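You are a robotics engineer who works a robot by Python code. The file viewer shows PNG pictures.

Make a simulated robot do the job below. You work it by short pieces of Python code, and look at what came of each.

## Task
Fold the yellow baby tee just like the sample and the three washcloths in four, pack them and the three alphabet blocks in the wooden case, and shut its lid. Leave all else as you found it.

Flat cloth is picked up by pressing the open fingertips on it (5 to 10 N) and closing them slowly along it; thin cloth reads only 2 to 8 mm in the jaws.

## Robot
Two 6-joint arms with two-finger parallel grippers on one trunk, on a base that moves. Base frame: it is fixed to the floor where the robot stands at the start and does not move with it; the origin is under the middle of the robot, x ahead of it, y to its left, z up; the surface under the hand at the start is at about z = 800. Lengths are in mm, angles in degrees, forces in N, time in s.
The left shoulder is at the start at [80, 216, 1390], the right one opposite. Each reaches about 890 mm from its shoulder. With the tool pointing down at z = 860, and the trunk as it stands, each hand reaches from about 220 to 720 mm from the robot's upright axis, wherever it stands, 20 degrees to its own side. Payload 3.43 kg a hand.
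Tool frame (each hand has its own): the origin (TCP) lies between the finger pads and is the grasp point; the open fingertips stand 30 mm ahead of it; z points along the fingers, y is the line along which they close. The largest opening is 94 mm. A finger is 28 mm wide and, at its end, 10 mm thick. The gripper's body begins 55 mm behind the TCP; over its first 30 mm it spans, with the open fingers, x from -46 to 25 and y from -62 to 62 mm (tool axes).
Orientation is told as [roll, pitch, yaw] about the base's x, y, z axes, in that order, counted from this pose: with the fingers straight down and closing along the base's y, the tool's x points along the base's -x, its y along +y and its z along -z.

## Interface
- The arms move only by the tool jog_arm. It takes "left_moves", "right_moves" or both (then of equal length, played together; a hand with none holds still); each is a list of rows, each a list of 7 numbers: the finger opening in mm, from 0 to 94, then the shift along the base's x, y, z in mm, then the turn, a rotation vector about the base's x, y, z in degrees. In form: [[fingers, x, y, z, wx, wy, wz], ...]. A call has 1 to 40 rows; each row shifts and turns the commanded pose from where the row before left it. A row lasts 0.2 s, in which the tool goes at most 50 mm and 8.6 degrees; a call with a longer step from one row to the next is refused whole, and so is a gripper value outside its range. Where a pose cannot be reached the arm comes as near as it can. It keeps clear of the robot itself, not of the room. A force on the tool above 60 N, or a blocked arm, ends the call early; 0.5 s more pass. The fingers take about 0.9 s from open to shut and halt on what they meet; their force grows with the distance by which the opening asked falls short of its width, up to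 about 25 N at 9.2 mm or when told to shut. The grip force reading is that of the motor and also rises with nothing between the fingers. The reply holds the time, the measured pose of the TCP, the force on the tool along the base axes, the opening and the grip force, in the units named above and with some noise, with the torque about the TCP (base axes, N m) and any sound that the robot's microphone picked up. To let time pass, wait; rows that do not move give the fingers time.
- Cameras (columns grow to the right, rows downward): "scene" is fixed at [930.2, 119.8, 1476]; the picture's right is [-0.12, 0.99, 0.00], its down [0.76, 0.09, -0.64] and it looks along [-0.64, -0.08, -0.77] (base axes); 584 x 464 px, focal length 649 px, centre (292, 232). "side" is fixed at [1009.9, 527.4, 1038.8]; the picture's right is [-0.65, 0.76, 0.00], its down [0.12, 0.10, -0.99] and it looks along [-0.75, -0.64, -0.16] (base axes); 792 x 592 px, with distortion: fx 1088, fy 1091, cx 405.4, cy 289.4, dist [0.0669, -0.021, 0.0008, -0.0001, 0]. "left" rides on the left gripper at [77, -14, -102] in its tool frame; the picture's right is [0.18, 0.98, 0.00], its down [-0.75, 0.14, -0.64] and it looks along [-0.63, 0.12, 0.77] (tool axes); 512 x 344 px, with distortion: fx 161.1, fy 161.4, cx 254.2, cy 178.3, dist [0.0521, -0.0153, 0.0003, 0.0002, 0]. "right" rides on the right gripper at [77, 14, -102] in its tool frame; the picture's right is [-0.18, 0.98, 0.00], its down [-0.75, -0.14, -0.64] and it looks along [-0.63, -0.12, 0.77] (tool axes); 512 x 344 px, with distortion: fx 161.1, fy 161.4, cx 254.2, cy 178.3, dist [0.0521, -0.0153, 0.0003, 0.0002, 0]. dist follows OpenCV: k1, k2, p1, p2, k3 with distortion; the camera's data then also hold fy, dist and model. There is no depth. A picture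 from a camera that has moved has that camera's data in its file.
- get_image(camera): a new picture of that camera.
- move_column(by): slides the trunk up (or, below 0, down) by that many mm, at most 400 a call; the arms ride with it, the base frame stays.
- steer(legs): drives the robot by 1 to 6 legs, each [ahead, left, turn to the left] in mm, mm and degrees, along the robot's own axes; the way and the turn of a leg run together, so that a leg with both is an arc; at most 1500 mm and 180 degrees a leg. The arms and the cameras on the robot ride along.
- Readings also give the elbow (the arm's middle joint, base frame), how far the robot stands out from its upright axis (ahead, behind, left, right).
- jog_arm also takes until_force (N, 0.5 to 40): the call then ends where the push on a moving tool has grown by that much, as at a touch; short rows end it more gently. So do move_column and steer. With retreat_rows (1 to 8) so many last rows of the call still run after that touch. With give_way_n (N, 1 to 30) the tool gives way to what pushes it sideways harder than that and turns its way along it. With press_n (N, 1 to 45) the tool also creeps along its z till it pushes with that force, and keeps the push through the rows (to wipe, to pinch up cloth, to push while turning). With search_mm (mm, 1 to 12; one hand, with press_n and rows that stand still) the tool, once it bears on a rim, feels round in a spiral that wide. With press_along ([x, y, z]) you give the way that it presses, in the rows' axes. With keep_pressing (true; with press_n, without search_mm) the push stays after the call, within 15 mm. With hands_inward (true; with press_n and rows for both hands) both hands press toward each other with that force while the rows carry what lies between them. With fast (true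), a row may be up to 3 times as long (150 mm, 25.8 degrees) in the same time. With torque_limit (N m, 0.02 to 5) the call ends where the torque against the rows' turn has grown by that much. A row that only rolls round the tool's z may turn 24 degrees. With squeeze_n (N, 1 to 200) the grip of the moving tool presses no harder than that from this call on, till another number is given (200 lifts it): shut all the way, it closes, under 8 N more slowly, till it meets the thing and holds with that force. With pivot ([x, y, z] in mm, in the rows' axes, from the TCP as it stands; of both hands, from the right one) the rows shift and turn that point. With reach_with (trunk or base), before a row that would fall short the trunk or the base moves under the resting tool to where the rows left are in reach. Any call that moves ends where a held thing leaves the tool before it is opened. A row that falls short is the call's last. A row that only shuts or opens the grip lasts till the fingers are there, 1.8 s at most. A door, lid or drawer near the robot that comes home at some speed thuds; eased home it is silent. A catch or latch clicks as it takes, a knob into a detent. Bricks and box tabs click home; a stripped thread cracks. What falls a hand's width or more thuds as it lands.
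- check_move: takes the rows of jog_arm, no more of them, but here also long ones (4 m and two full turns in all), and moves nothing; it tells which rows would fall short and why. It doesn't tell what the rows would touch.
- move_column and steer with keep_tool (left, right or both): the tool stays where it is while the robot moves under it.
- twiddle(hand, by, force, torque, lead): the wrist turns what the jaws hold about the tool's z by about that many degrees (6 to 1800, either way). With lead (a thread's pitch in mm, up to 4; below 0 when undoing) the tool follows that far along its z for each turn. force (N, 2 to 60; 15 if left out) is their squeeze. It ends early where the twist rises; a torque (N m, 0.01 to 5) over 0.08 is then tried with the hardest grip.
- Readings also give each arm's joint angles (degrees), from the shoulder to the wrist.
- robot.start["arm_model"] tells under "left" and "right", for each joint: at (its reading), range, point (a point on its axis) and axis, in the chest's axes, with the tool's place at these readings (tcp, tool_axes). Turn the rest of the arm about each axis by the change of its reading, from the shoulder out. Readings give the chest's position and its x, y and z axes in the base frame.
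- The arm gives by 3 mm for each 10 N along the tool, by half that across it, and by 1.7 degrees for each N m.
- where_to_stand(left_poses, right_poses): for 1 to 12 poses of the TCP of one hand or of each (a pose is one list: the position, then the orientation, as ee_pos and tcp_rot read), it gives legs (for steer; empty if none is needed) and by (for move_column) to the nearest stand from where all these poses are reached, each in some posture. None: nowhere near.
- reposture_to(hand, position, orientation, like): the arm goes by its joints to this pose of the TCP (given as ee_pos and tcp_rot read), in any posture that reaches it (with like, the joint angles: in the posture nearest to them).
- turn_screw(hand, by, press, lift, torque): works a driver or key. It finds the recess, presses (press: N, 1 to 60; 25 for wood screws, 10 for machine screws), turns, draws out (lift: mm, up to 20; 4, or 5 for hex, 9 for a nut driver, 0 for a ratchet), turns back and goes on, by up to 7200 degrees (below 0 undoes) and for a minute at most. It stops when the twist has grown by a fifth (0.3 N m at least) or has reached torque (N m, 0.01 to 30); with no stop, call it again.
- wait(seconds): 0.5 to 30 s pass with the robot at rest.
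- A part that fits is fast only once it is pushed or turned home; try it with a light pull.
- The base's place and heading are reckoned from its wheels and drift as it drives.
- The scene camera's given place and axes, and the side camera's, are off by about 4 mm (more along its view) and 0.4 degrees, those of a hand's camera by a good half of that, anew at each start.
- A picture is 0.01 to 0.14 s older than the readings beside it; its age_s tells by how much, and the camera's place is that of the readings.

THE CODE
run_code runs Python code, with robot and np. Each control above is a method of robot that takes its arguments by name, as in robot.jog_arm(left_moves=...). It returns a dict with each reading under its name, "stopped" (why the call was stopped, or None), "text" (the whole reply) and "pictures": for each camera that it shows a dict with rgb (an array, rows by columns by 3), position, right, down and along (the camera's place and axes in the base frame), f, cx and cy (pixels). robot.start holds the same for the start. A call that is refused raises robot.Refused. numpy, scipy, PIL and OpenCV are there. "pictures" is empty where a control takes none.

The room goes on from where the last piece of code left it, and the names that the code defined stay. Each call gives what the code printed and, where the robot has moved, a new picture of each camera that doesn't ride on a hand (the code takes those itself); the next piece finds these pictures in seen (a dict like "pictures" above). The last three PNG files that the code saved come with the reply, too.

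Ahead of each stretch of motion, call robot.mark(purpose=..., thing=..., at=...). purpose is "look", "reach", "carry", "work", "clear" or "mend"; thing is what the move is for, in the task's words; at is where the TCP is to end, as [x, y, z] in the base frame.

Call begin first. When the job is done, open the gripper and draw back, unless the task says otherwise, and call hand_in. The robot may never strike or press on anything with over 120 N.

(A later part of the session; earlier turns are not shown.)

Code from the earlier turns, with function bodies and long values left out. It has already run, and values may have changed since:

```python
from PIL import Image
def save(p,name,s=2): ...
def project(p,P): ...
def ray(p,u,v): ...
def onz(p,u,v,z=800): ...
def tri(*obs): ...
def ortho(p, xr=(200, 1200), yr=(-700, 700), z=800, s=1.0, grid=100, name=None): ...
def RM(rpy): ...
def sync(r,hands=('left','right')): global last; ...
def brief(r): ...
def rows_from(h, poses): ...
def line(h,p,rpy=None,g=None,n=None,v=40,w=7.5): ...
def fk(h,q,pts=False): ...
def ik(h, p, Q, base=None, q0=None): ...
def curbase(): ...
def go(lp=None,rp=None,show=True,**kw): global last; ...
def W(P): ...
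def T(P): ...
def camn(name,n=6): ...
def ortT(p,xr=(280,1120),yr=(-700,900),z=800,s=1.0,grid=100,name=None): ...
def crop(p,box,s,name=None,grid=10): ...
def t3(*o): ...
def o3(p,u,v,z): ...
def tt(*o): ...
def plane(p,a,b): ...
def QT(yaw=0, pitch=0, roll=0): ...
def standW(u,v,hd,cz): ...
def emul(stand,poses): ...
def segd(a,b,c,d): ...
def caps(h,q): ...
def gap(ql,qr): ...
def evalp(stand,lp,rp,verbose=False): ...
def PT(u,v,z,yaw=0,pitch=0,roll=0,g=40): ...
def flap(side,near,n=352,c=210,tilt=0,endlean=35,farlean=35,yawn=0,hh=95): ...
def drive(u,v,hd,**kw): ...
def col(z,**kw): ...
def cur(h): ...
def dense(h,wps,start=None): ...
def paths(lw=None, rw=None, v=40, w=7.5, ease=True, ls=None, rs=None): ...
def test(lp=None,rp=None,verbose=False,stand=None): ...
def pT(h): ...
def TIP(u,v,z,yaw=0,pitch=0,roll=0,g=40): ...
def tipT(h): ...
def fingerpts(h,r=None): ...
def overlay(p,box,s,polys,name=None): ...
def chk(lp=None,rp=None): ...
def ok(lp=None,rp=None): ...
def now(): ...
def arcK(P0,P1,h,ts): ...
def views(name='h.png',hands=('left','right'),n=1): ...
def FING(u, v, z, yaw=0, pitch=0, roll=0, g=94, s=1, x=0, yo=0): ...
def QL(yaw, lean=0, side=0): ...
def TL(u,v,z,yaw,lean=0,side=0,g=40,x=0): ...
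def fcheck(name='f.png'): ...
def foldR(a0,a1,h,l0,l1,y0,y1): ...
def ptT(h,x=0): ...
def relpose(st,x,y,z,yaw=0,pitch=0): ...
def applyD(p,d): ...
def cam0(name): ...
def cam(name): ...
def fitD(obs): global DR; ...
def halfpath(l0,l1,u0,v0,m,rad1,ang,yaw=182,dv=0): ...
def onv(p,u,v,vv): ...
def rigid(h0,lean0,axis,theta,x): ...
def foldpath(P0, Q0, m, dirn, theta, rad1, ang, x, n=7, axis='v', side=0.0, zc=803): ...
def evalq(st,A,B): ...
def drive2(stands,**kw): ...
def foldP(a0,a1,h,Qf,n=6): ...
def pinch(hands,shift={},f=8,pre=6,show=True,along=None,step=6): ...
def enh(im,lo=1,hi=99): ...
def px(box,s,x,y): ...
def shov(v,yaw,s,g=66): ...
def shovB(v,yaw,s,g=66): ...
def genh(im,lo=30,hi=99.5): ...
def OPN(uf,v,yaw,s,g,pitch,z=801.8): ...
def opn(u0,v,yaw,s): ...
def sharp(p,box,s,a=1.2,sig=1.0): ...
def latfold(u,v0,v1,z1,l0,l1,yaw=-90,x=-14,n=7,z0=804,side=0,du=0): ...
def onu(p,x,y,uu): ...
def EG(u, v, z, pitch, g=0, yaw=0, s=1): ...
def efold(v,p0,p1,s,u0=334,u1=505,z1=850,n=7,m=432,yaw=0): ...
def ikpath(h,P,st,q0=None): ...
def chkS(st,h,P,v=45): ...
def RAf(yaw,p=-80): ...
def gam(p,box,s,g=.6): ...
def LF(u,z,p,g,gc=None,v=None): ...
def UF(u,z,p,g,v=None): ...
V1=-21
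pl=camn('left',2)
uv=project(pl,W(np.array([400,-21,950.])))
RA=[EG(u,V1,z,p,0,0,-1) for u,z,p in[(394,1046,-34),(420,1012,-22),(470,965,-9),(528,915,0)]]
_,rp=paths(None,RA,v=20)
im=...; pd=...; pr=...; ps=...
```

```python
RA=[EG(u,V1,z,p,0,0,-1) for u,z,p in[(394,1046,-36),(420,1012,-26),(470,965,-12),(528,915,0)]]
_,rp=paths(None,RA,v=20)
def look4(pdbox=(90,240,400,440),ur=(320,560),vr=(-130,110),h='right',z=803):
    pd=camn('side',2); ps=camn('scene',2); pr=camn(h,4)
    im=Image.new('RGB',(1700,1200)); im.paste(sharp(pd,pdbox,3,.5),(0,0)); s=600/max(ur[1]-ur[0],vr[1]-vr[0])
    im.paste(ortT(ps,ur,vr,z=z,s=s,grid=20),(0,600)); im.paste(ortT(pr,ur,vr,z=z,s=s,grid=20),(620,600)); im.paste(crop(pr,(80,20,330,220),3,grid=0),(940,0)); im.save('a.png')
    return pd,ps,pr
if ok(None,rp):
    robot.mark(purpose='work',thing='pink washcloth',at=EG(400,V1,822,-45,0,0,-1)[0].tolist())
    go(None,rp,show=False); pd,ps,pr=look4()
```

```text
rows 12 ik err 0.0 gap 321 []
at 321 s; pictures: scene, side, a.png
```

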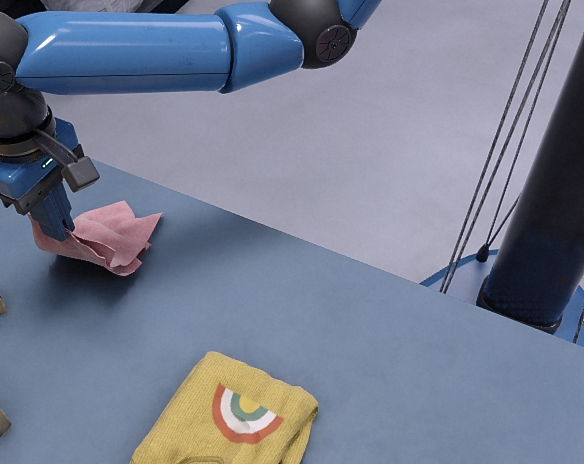

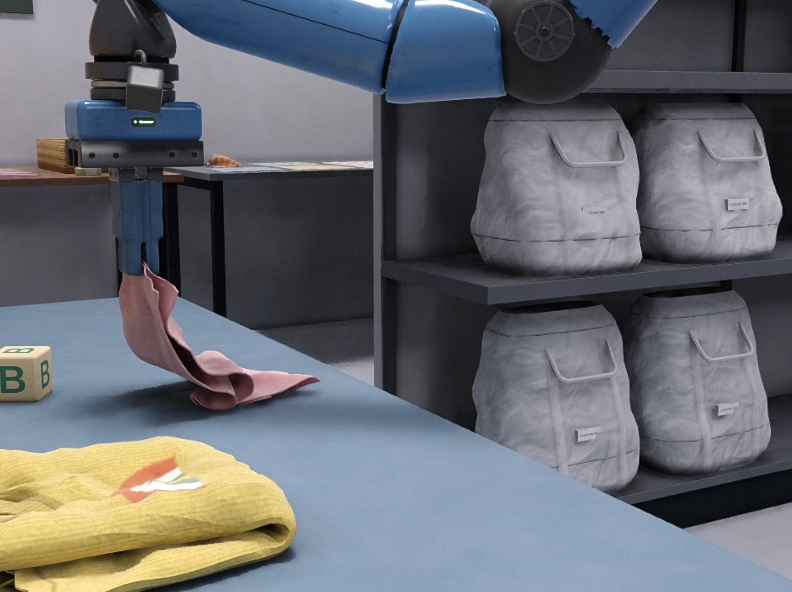

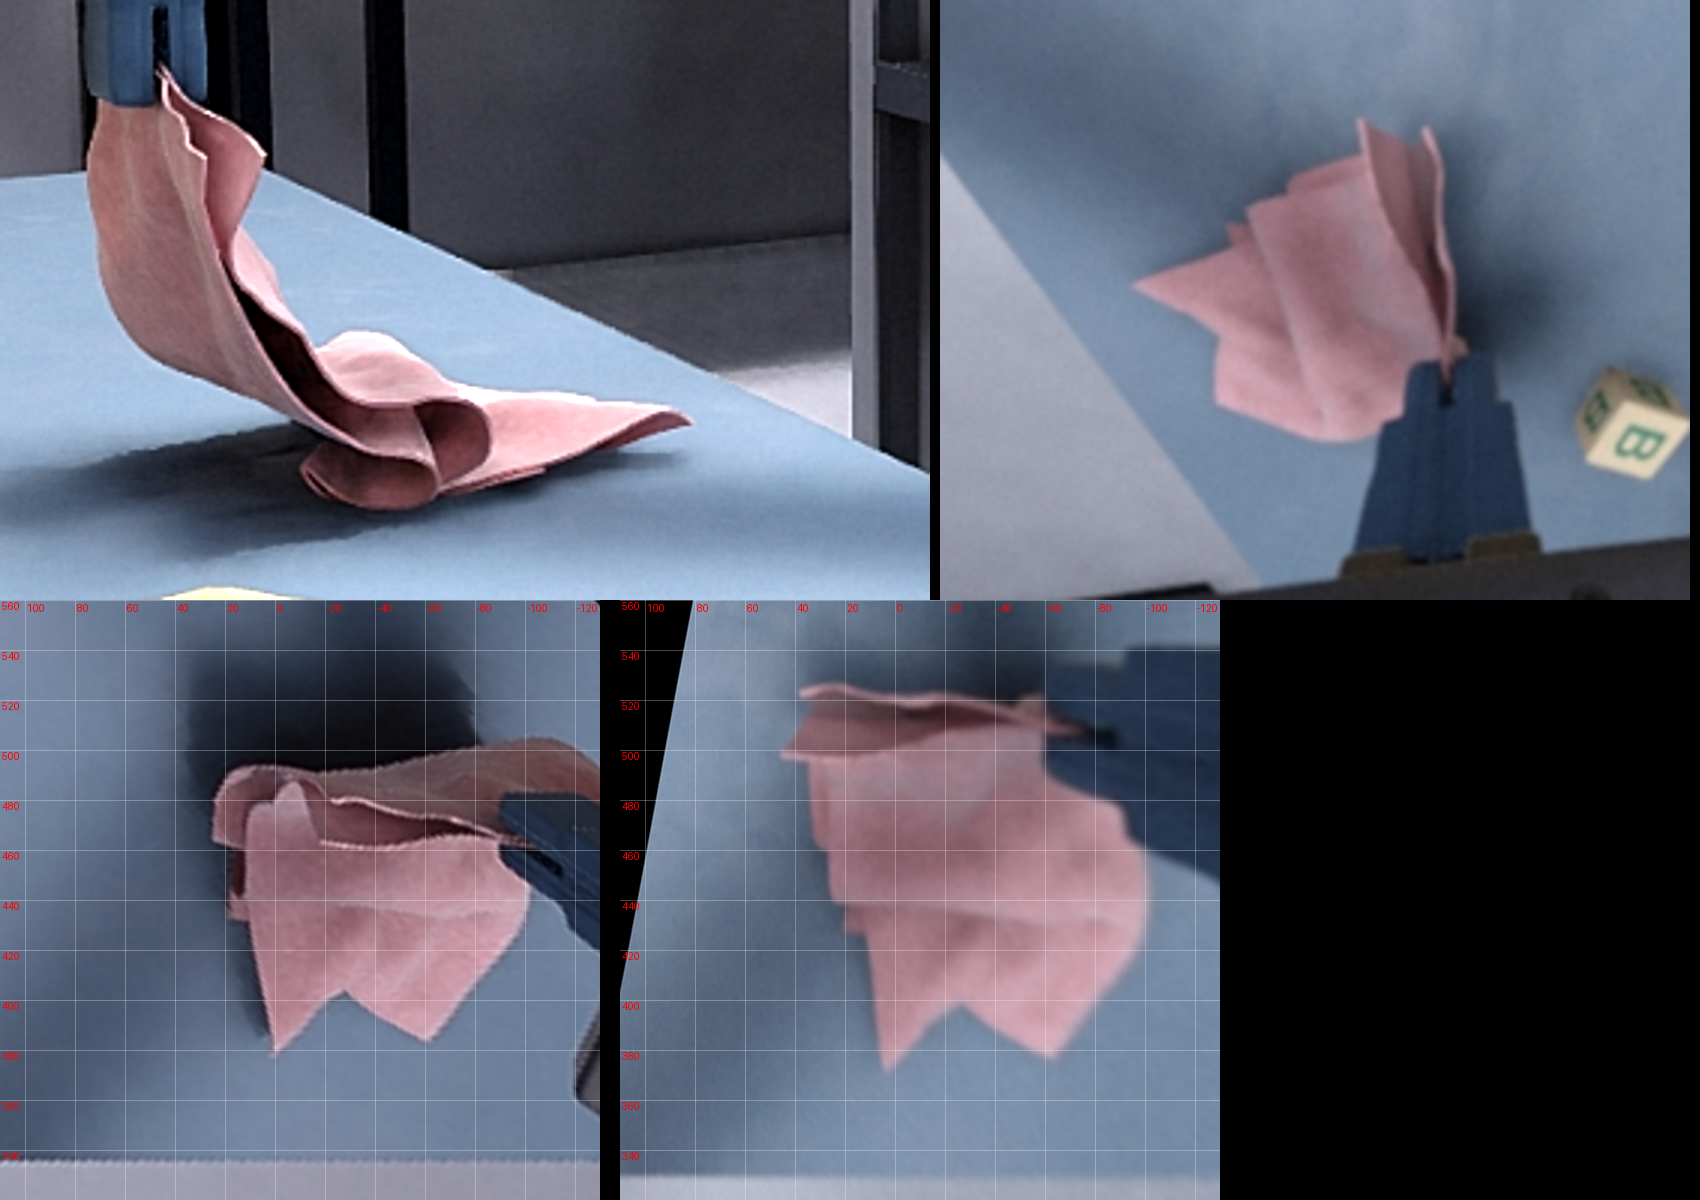

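```python
RA=[EG(u,V1,z,p,0,0,-1) for u,z,p in[(470,985,-18),(380,1045,-40),(312,1040,-44),(300,975,-30),(302,900,-12),(312,868,-5)]]
_,rp=paths(None,RA,v=36)
if ok(None,rp):
    robot.mark(purpose='mend',thing='pink washcloth',at=RA[-1][0].tolist())
    go(None,rp,show=False); pd,ps,pr=look4((250,240,560,440),(260,500))
```

```text
rows 14 ik err 2.0 gap 321 []
at 327 s; pictures: scene, side, a.png
```

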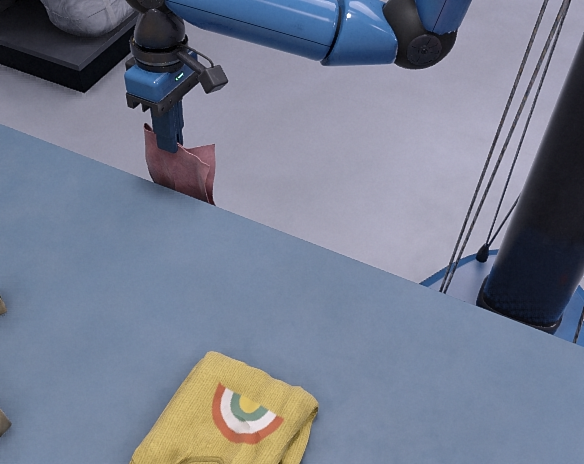

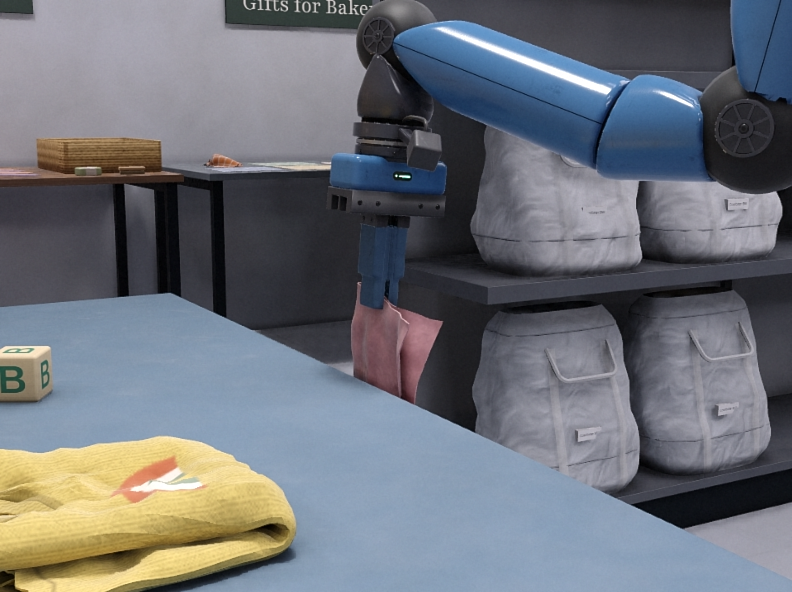

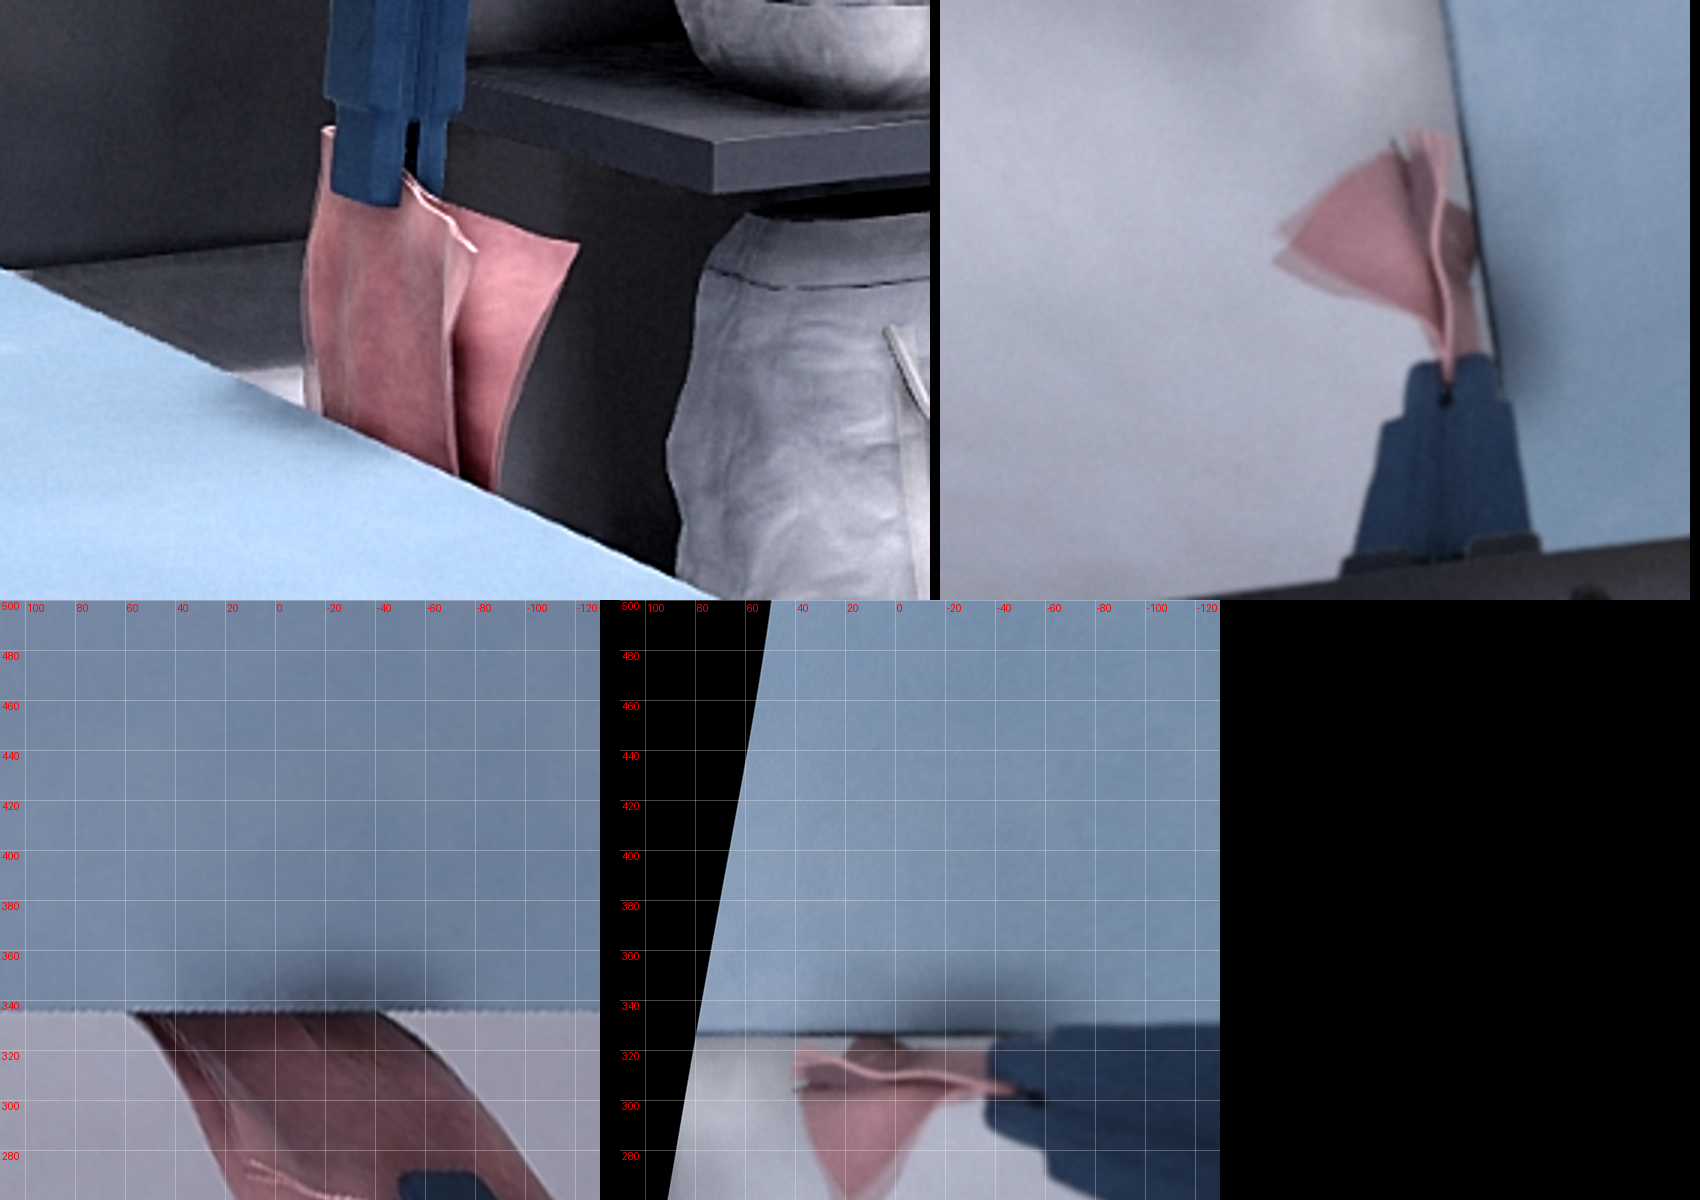

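```python
RA=[EG(u,V1,z,p,0,0,-1) for u,z,p in[(345,850,2),(430,848,10),(552,860,6)]]
_,rp=paths(None,RA,v=22)
if ok(None,rp):
    robot.mark(purpose='work',thing='pink washcloth',at=EG(400,V1,822,-45,0,0,-1)[0].tolist())
    go(None,rp,show=False); pd,ps,pr=look4((70,240,380,440),(320,580))
```

```text
rows 13 ik err 0.0 gap 321 []
at 330 s; pictures: scene, side, a.png
```

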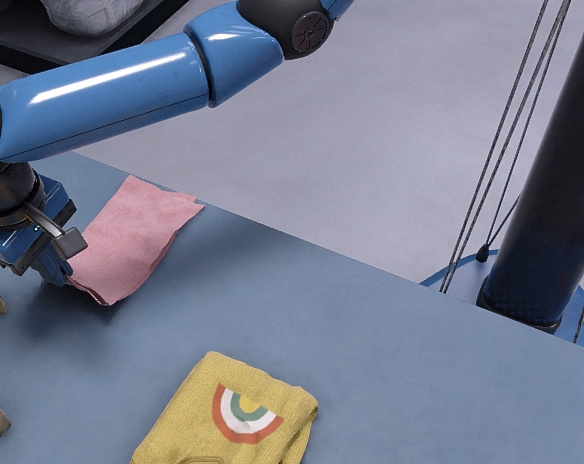

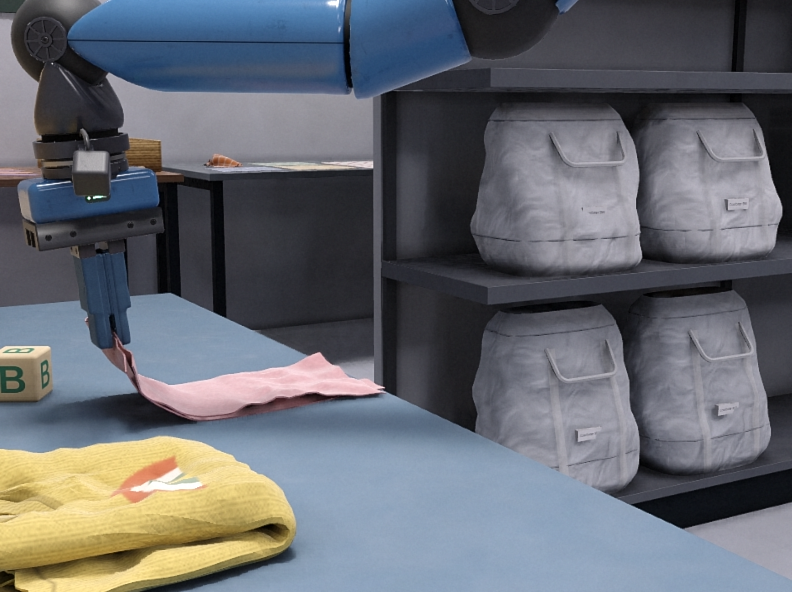

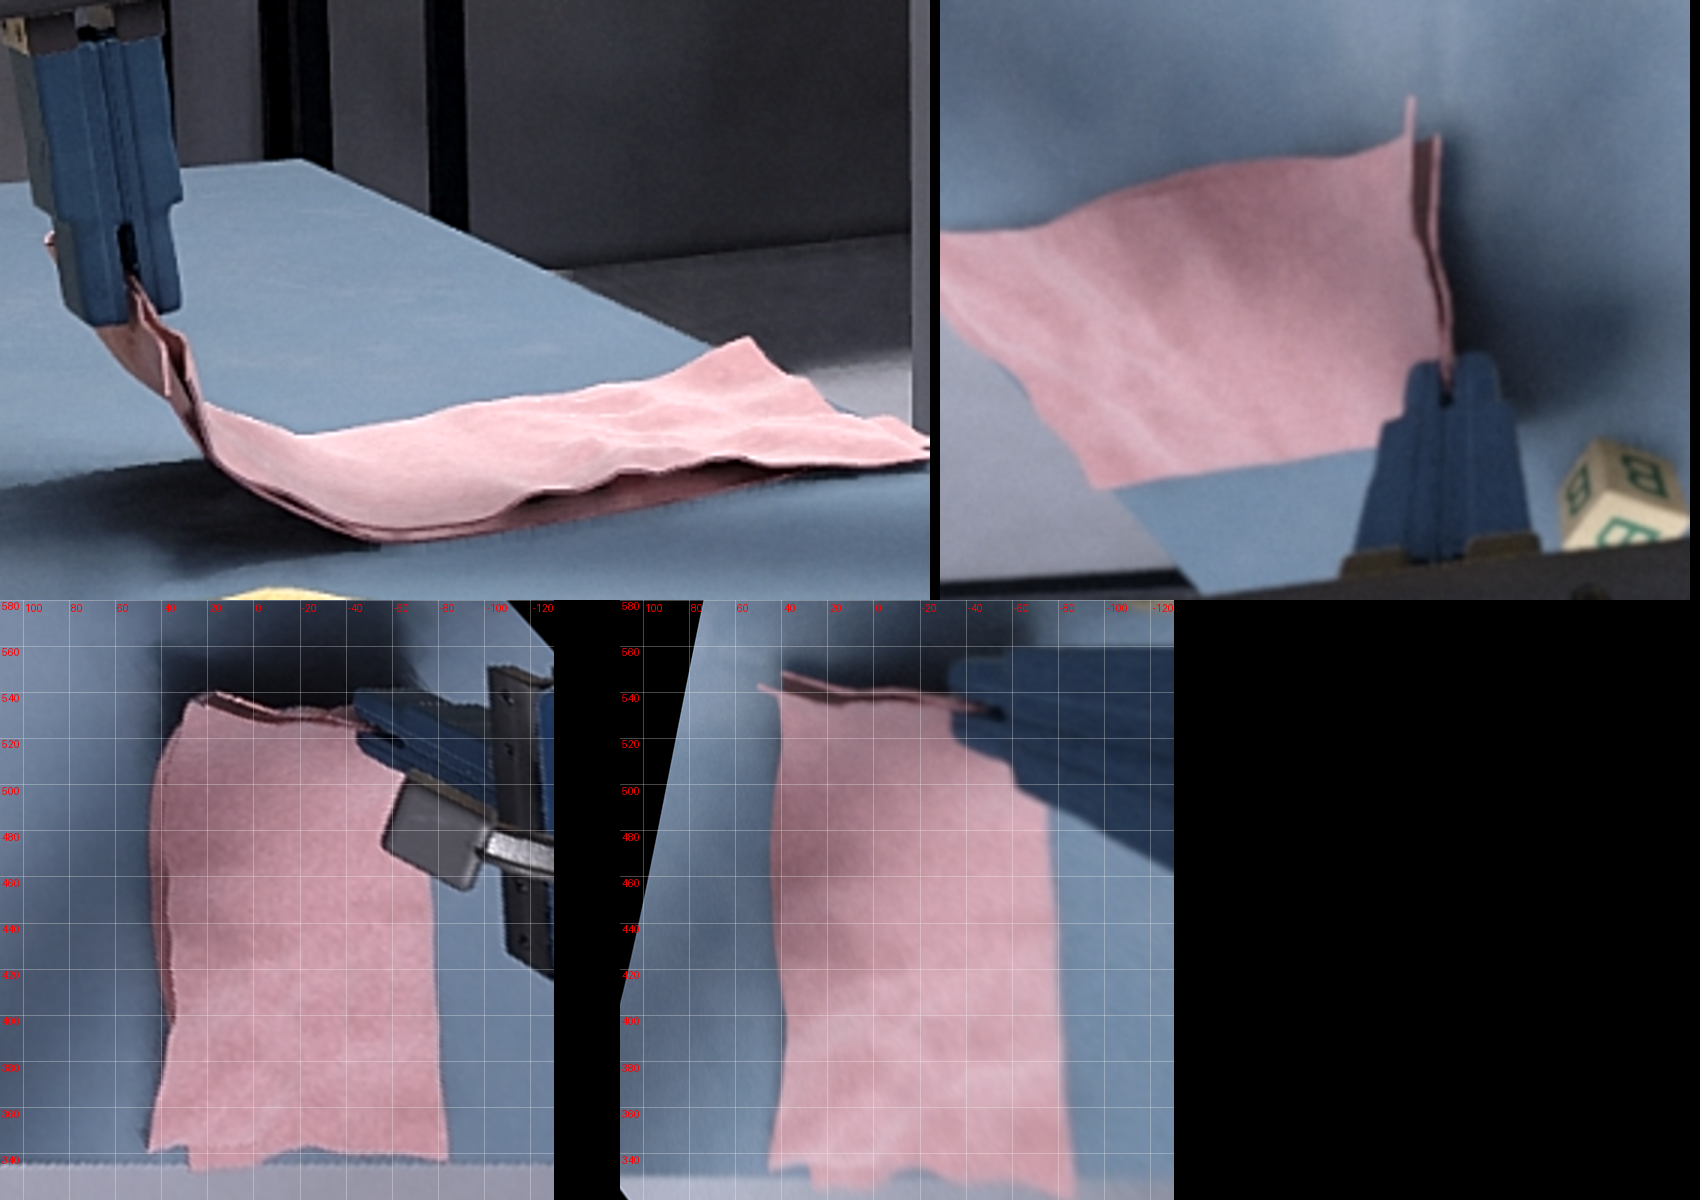

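```python
RA=[EG(u,V1-1,z,p,0,0,-1) for u,z,p in[(522,890,6),(472,902,2),(426,890,-6),(394,860,-18),(378,836,-32)]]
_,rp=paths(None,RA,v=18)
if ok(None,rp):
    go(None,rp,show=False); pd,ps,pr=look4((150,240,460,440),(300,540))
```

```text
rows 14 ik err 0.0 gap 321 []
at 334 s; pictures: scene, side, a.png
```

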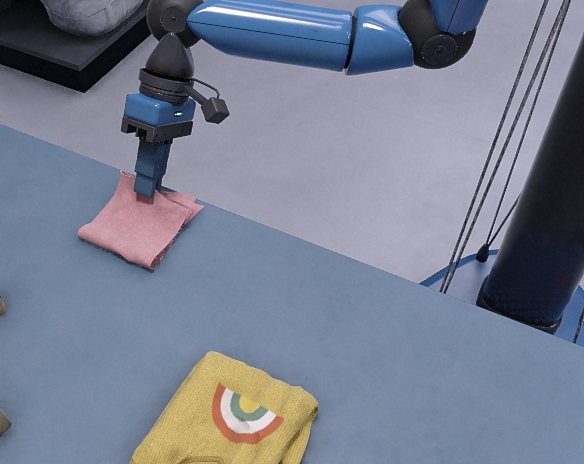

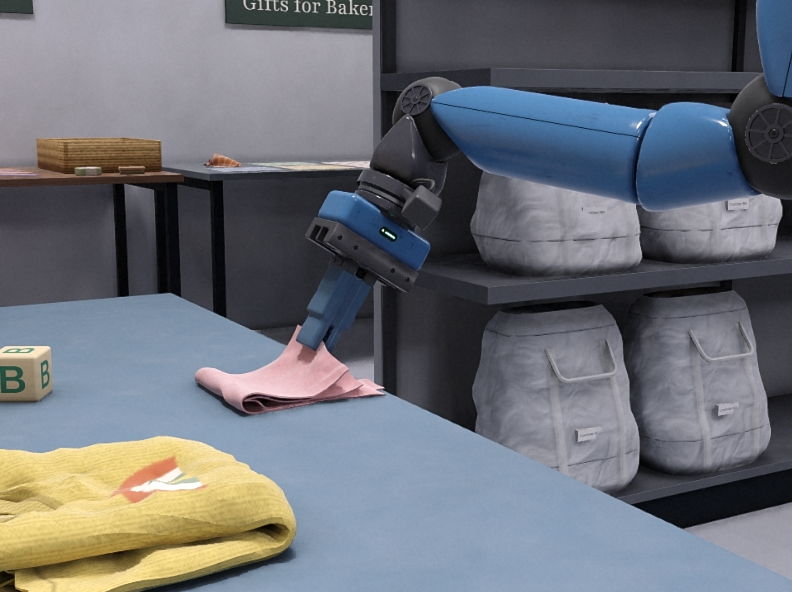

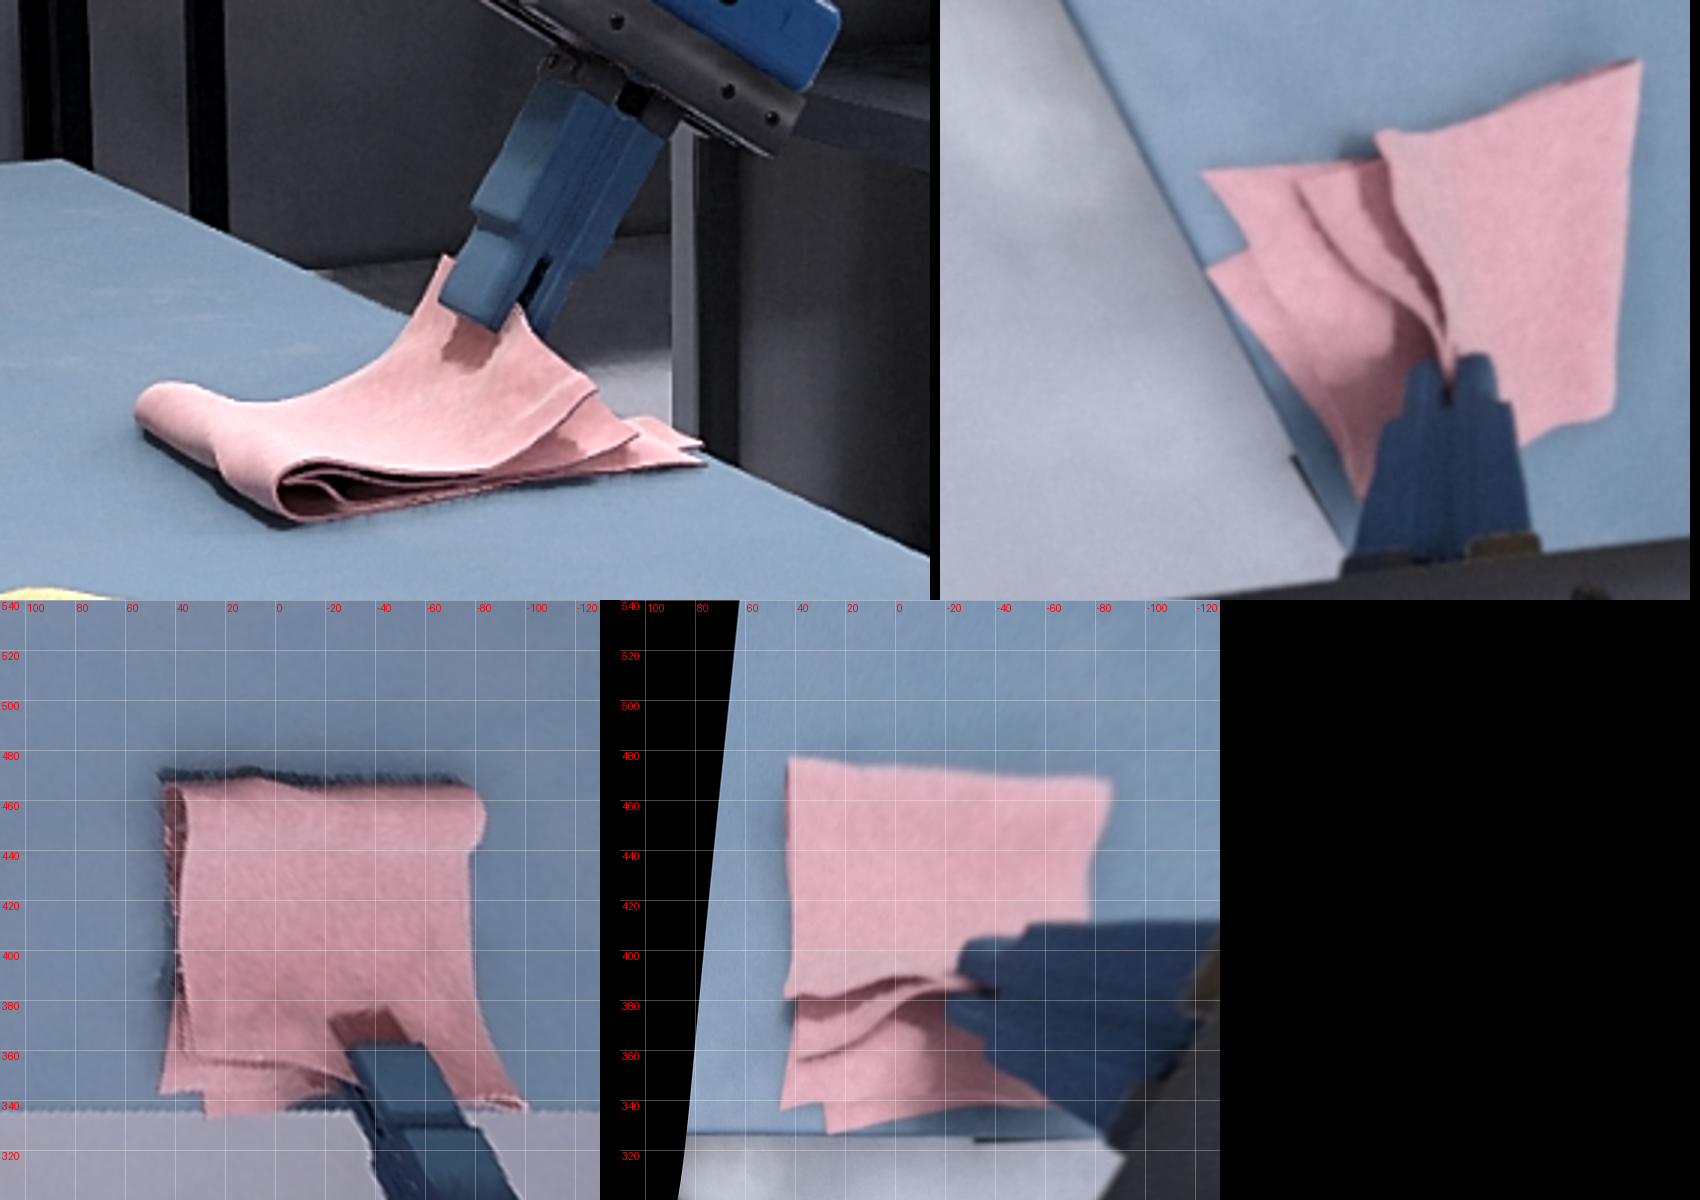

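```python
rp=[EG(u,V1-1,z,p,g,0,-1) for u,z,p,g in[(370,831,-39,0),(362,826,-46,0),(356,822,-52,0),(354,821,-55,0),(353,822,-56,18),(349,823,-57,24),(338,826,-57,26),(322,834,-56,34),(310,850,-52,44)]]
if ok(None,rp):
    robot.mark(purpose='clear',thing='pink washcloth',at=rp[-1][0].tolist())
    go(None,rp,show=False); pd,ps,pr=look4((150,240,460,440),(300,540))
```

```text
rows 9 ik err 0.0 gap 321 []
at 336 s; pictures: scene, side, a.png
```

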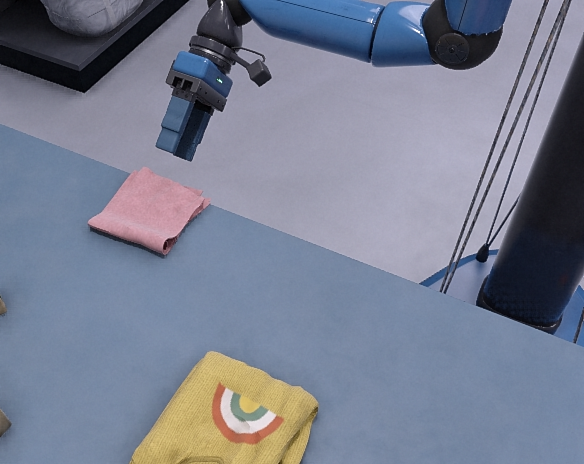

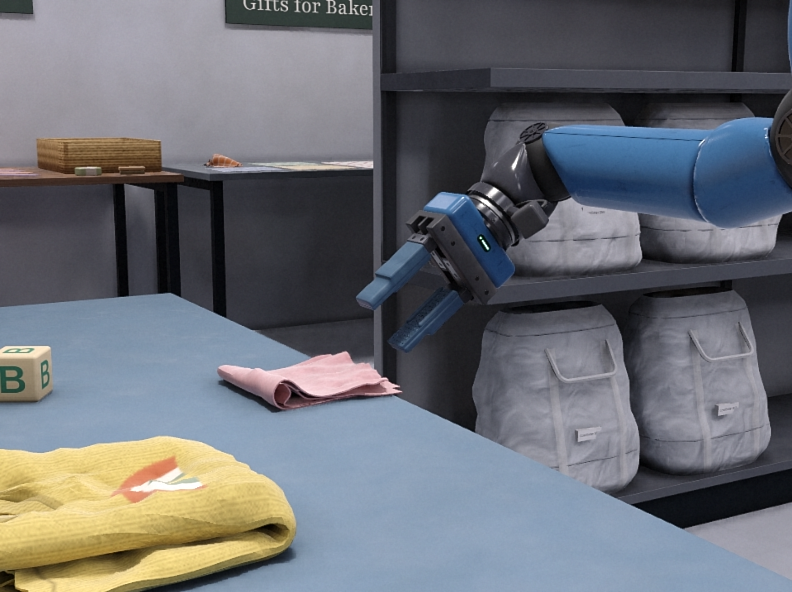

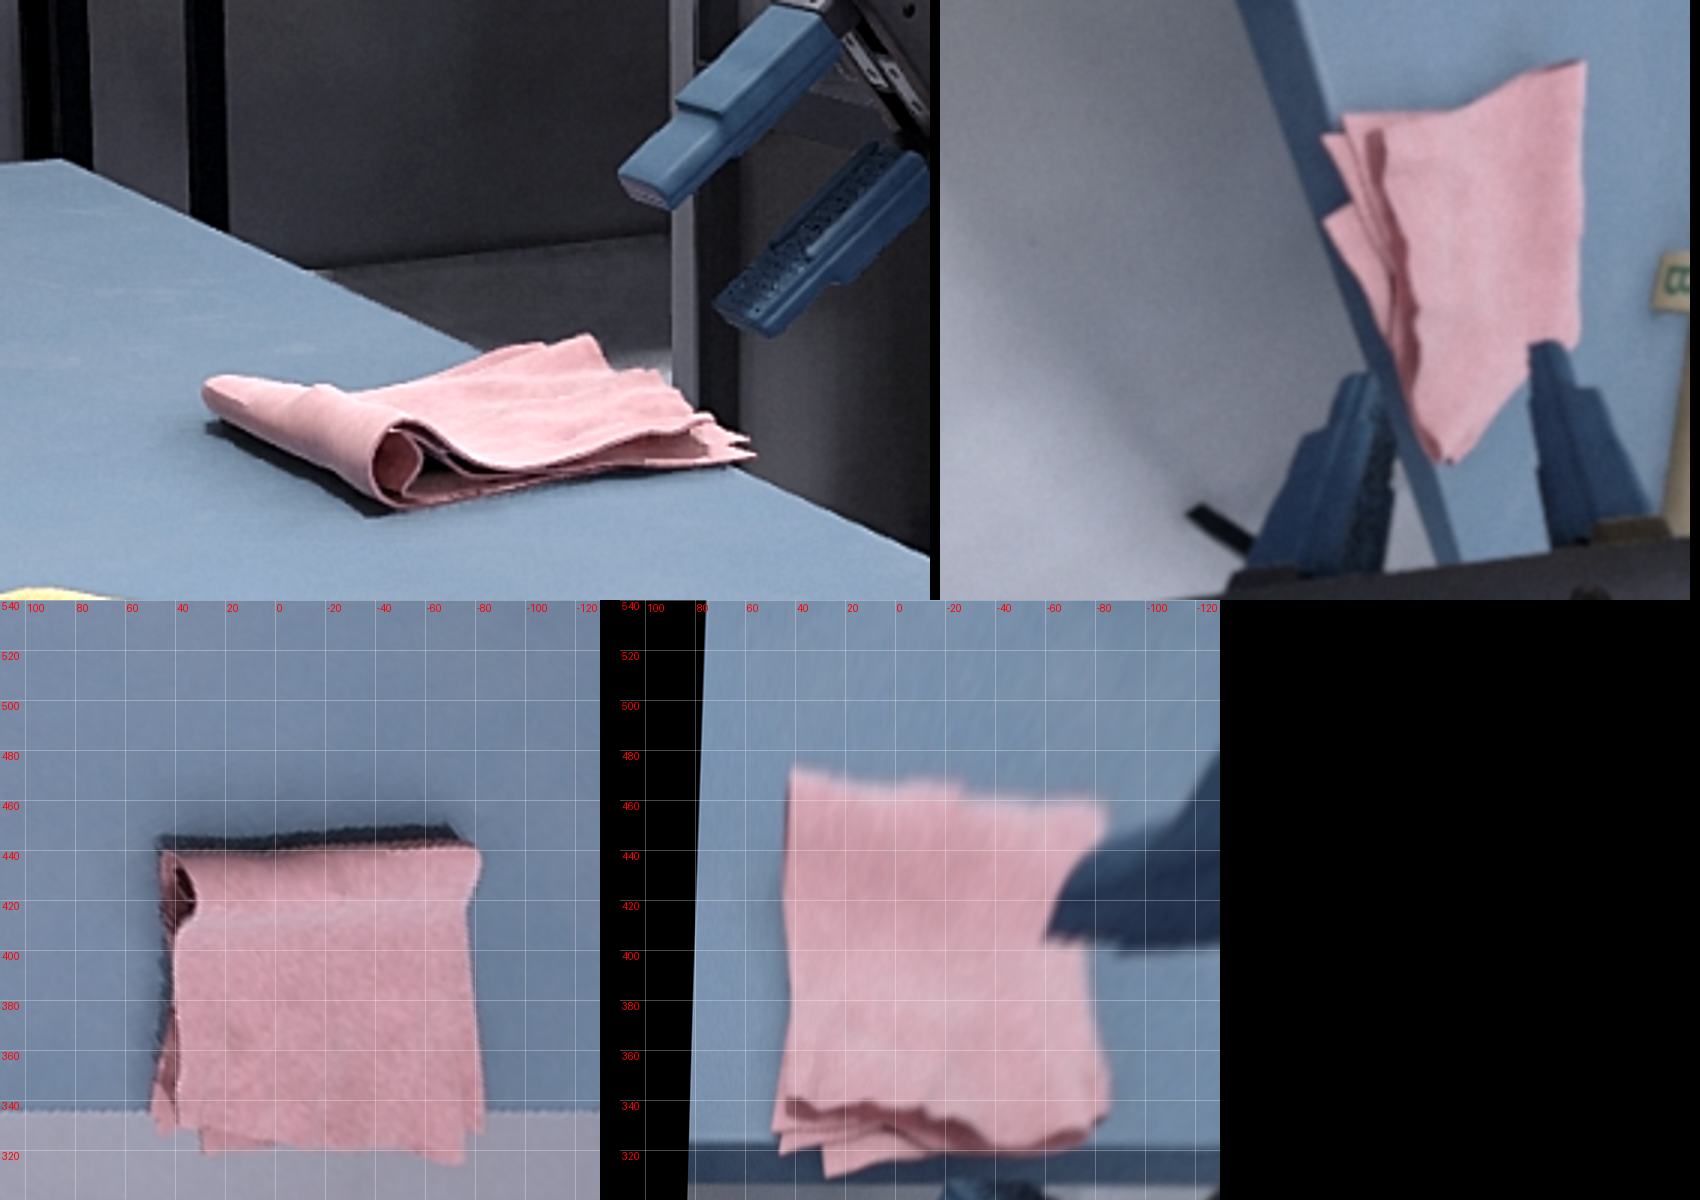

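```python
def zpath(v,s): return [EG(u,v,z,p,g,0,s) for u,z,p,g in[(300,870,-60,50),(296,803,-82,50),(333,803,-82,0),(325,840,-65,0),(300,900,-30,0),(312,868,-5,0),(430,848,4,0),(535,880,0,0),(472,902,0,0),(394,860,-18,0),(354,821,-55,0)]]
for ub in(-70,-100,-130):
    st=(ub,639,1,1384.6)
    L=zpath(728,-1); R=zpath(550,1)
    print(ub,evalq(standW(*st),L,R)[:2],ikpath('right',R[::-1],standW(*st),[0,10,0,90,0,-100,-90])[1][-3])
    print('  L',chkS(st,'left',L)); 
```

```text
-70 ([0, 0, 0, 0, 0, 0, 0, 0, 0, 0, 0], 82) [-54, -21, 80, -102, -56, 33]
  L (47, "left hand would fall short: row 12, 13, 27, 28, 37 (row 12: the arm would meet the robot's body; short by 14.0 mm and 3.0 degrees; another posture of the arm reaches the ")
-100 ([0, 0, 0, 0, 0, 0, 0, 0, 0, 0, 0], 82) [-46, -19, 78, -107, -49, 34]
  L (47, 'ok')
-130 ([0, 0, 0, 0, 0, 0, 0, 0, 0, 0, 0], 82) [-39, -16, 76, -112, -44, 36]
  L (47, 'ok')
at 336 s; pictures: scene, side
```

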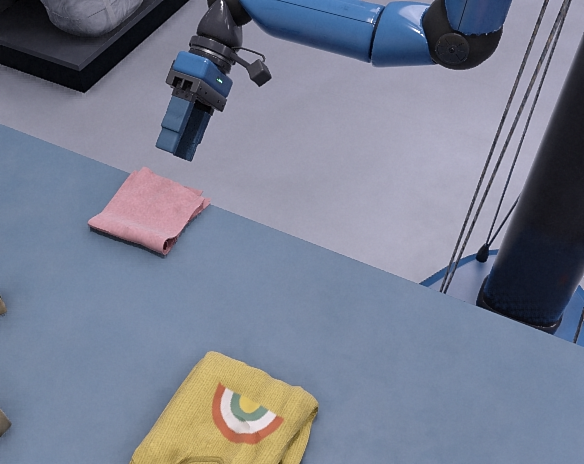

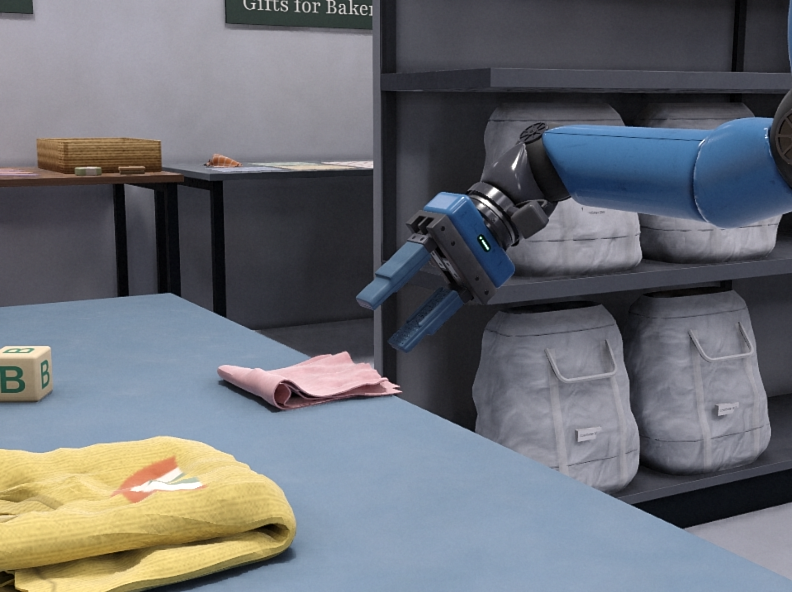

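```python
def NF(u,v,z,p,s,g=24):   # outer edge of the near fingertip; s=+1 camera toward -v
    return FING(u,v,z,90*s,p,0,g,s,yo=10)
RA=[TIP(380,90,915,-55,-35,0,40),TIP(520,330,930,15,-24,0,30),TIP(660,520,890,75,-24,0,24),NF(700,550,850,-25,1)]
LA=[TIP(420,865,950,-72,-20,0,46),TIP(520,800,935,-80,-22,0,36),TIP(660,745,890,-88,-24,0,24),NF(700,728,850,-25,-1)]
lp,rp=paths(LA,RA,v=46,w=8.3)
if ok(lp,rp):
    robot.mark(purpose='reach',thing='white washcloth',at=NF(700,550,802,-25,1)[0].tolist())
    go(lp,rp,show=False); pl=camn('left',6); pr=camn('right',6)
    im=Image.new('RGB',(1500,800)); im.paste(ortT(pl,(630,950),(490,790),z=802,s=2.45,grid=20),(0,0)); im.paste(ortT(pr,(630,950),(490,790),z=802,s=2.45,grid=20),(750,0)); im.save('a.png')
```

```text
rows 24 ik err 0.0 gap 82 []
right hand would fall short: row 5, 6, 7, 8, 9, 10, 11, 12, 13, 14, 15, 16, 17, 18, 19, 20, 21, 22 (row 5: the arm would meet the robot's body; short by 25.0 mm and 7.0 degrees; another posture of the arm reaches the last pose; with reach_with the robot looks for a place from which the rows are in reach)
at 336 s; pictures: scene, side
```

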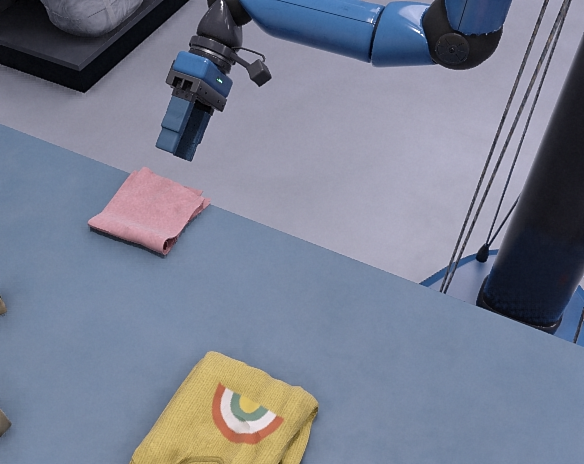

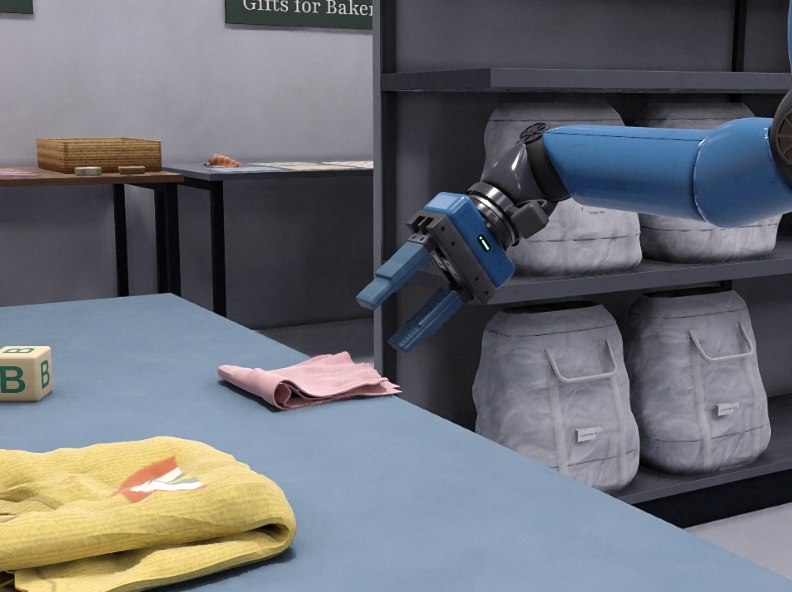

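```python
RA=[TIP(430,60,900,-55,-27,0,40),TIP(560,310,920,15,-20,0,30),TIP(665,515,890,75,-24,0,24),NF(700,550,850,-25,1)]
lp,rp=paths(LA,RA,v=46,w=8.3)
if ok(lp,rp):
    robot.mark(purpose='reach',thing='white washcloth',at=NF(700,550,802,-25,1)[0].tolist())
    go(lp,rp,show=False); pl=camn('left',6); pr=camn('right',6)
    im=Image.new('RGB',(1500,800)); im.paste(ortT(pl,(630,950),(490,790),z=802,s=2.45,grid=20),(0,0)); im.paste(ortT(pr,(630,950),(490,790),z=802,s=2.45,grid=20),(750,0)); im.save('a.png')
```

```text
rows 24 ik err 0.0 gap 82 []
at 342 s; pictures: scene, side, a.png
```

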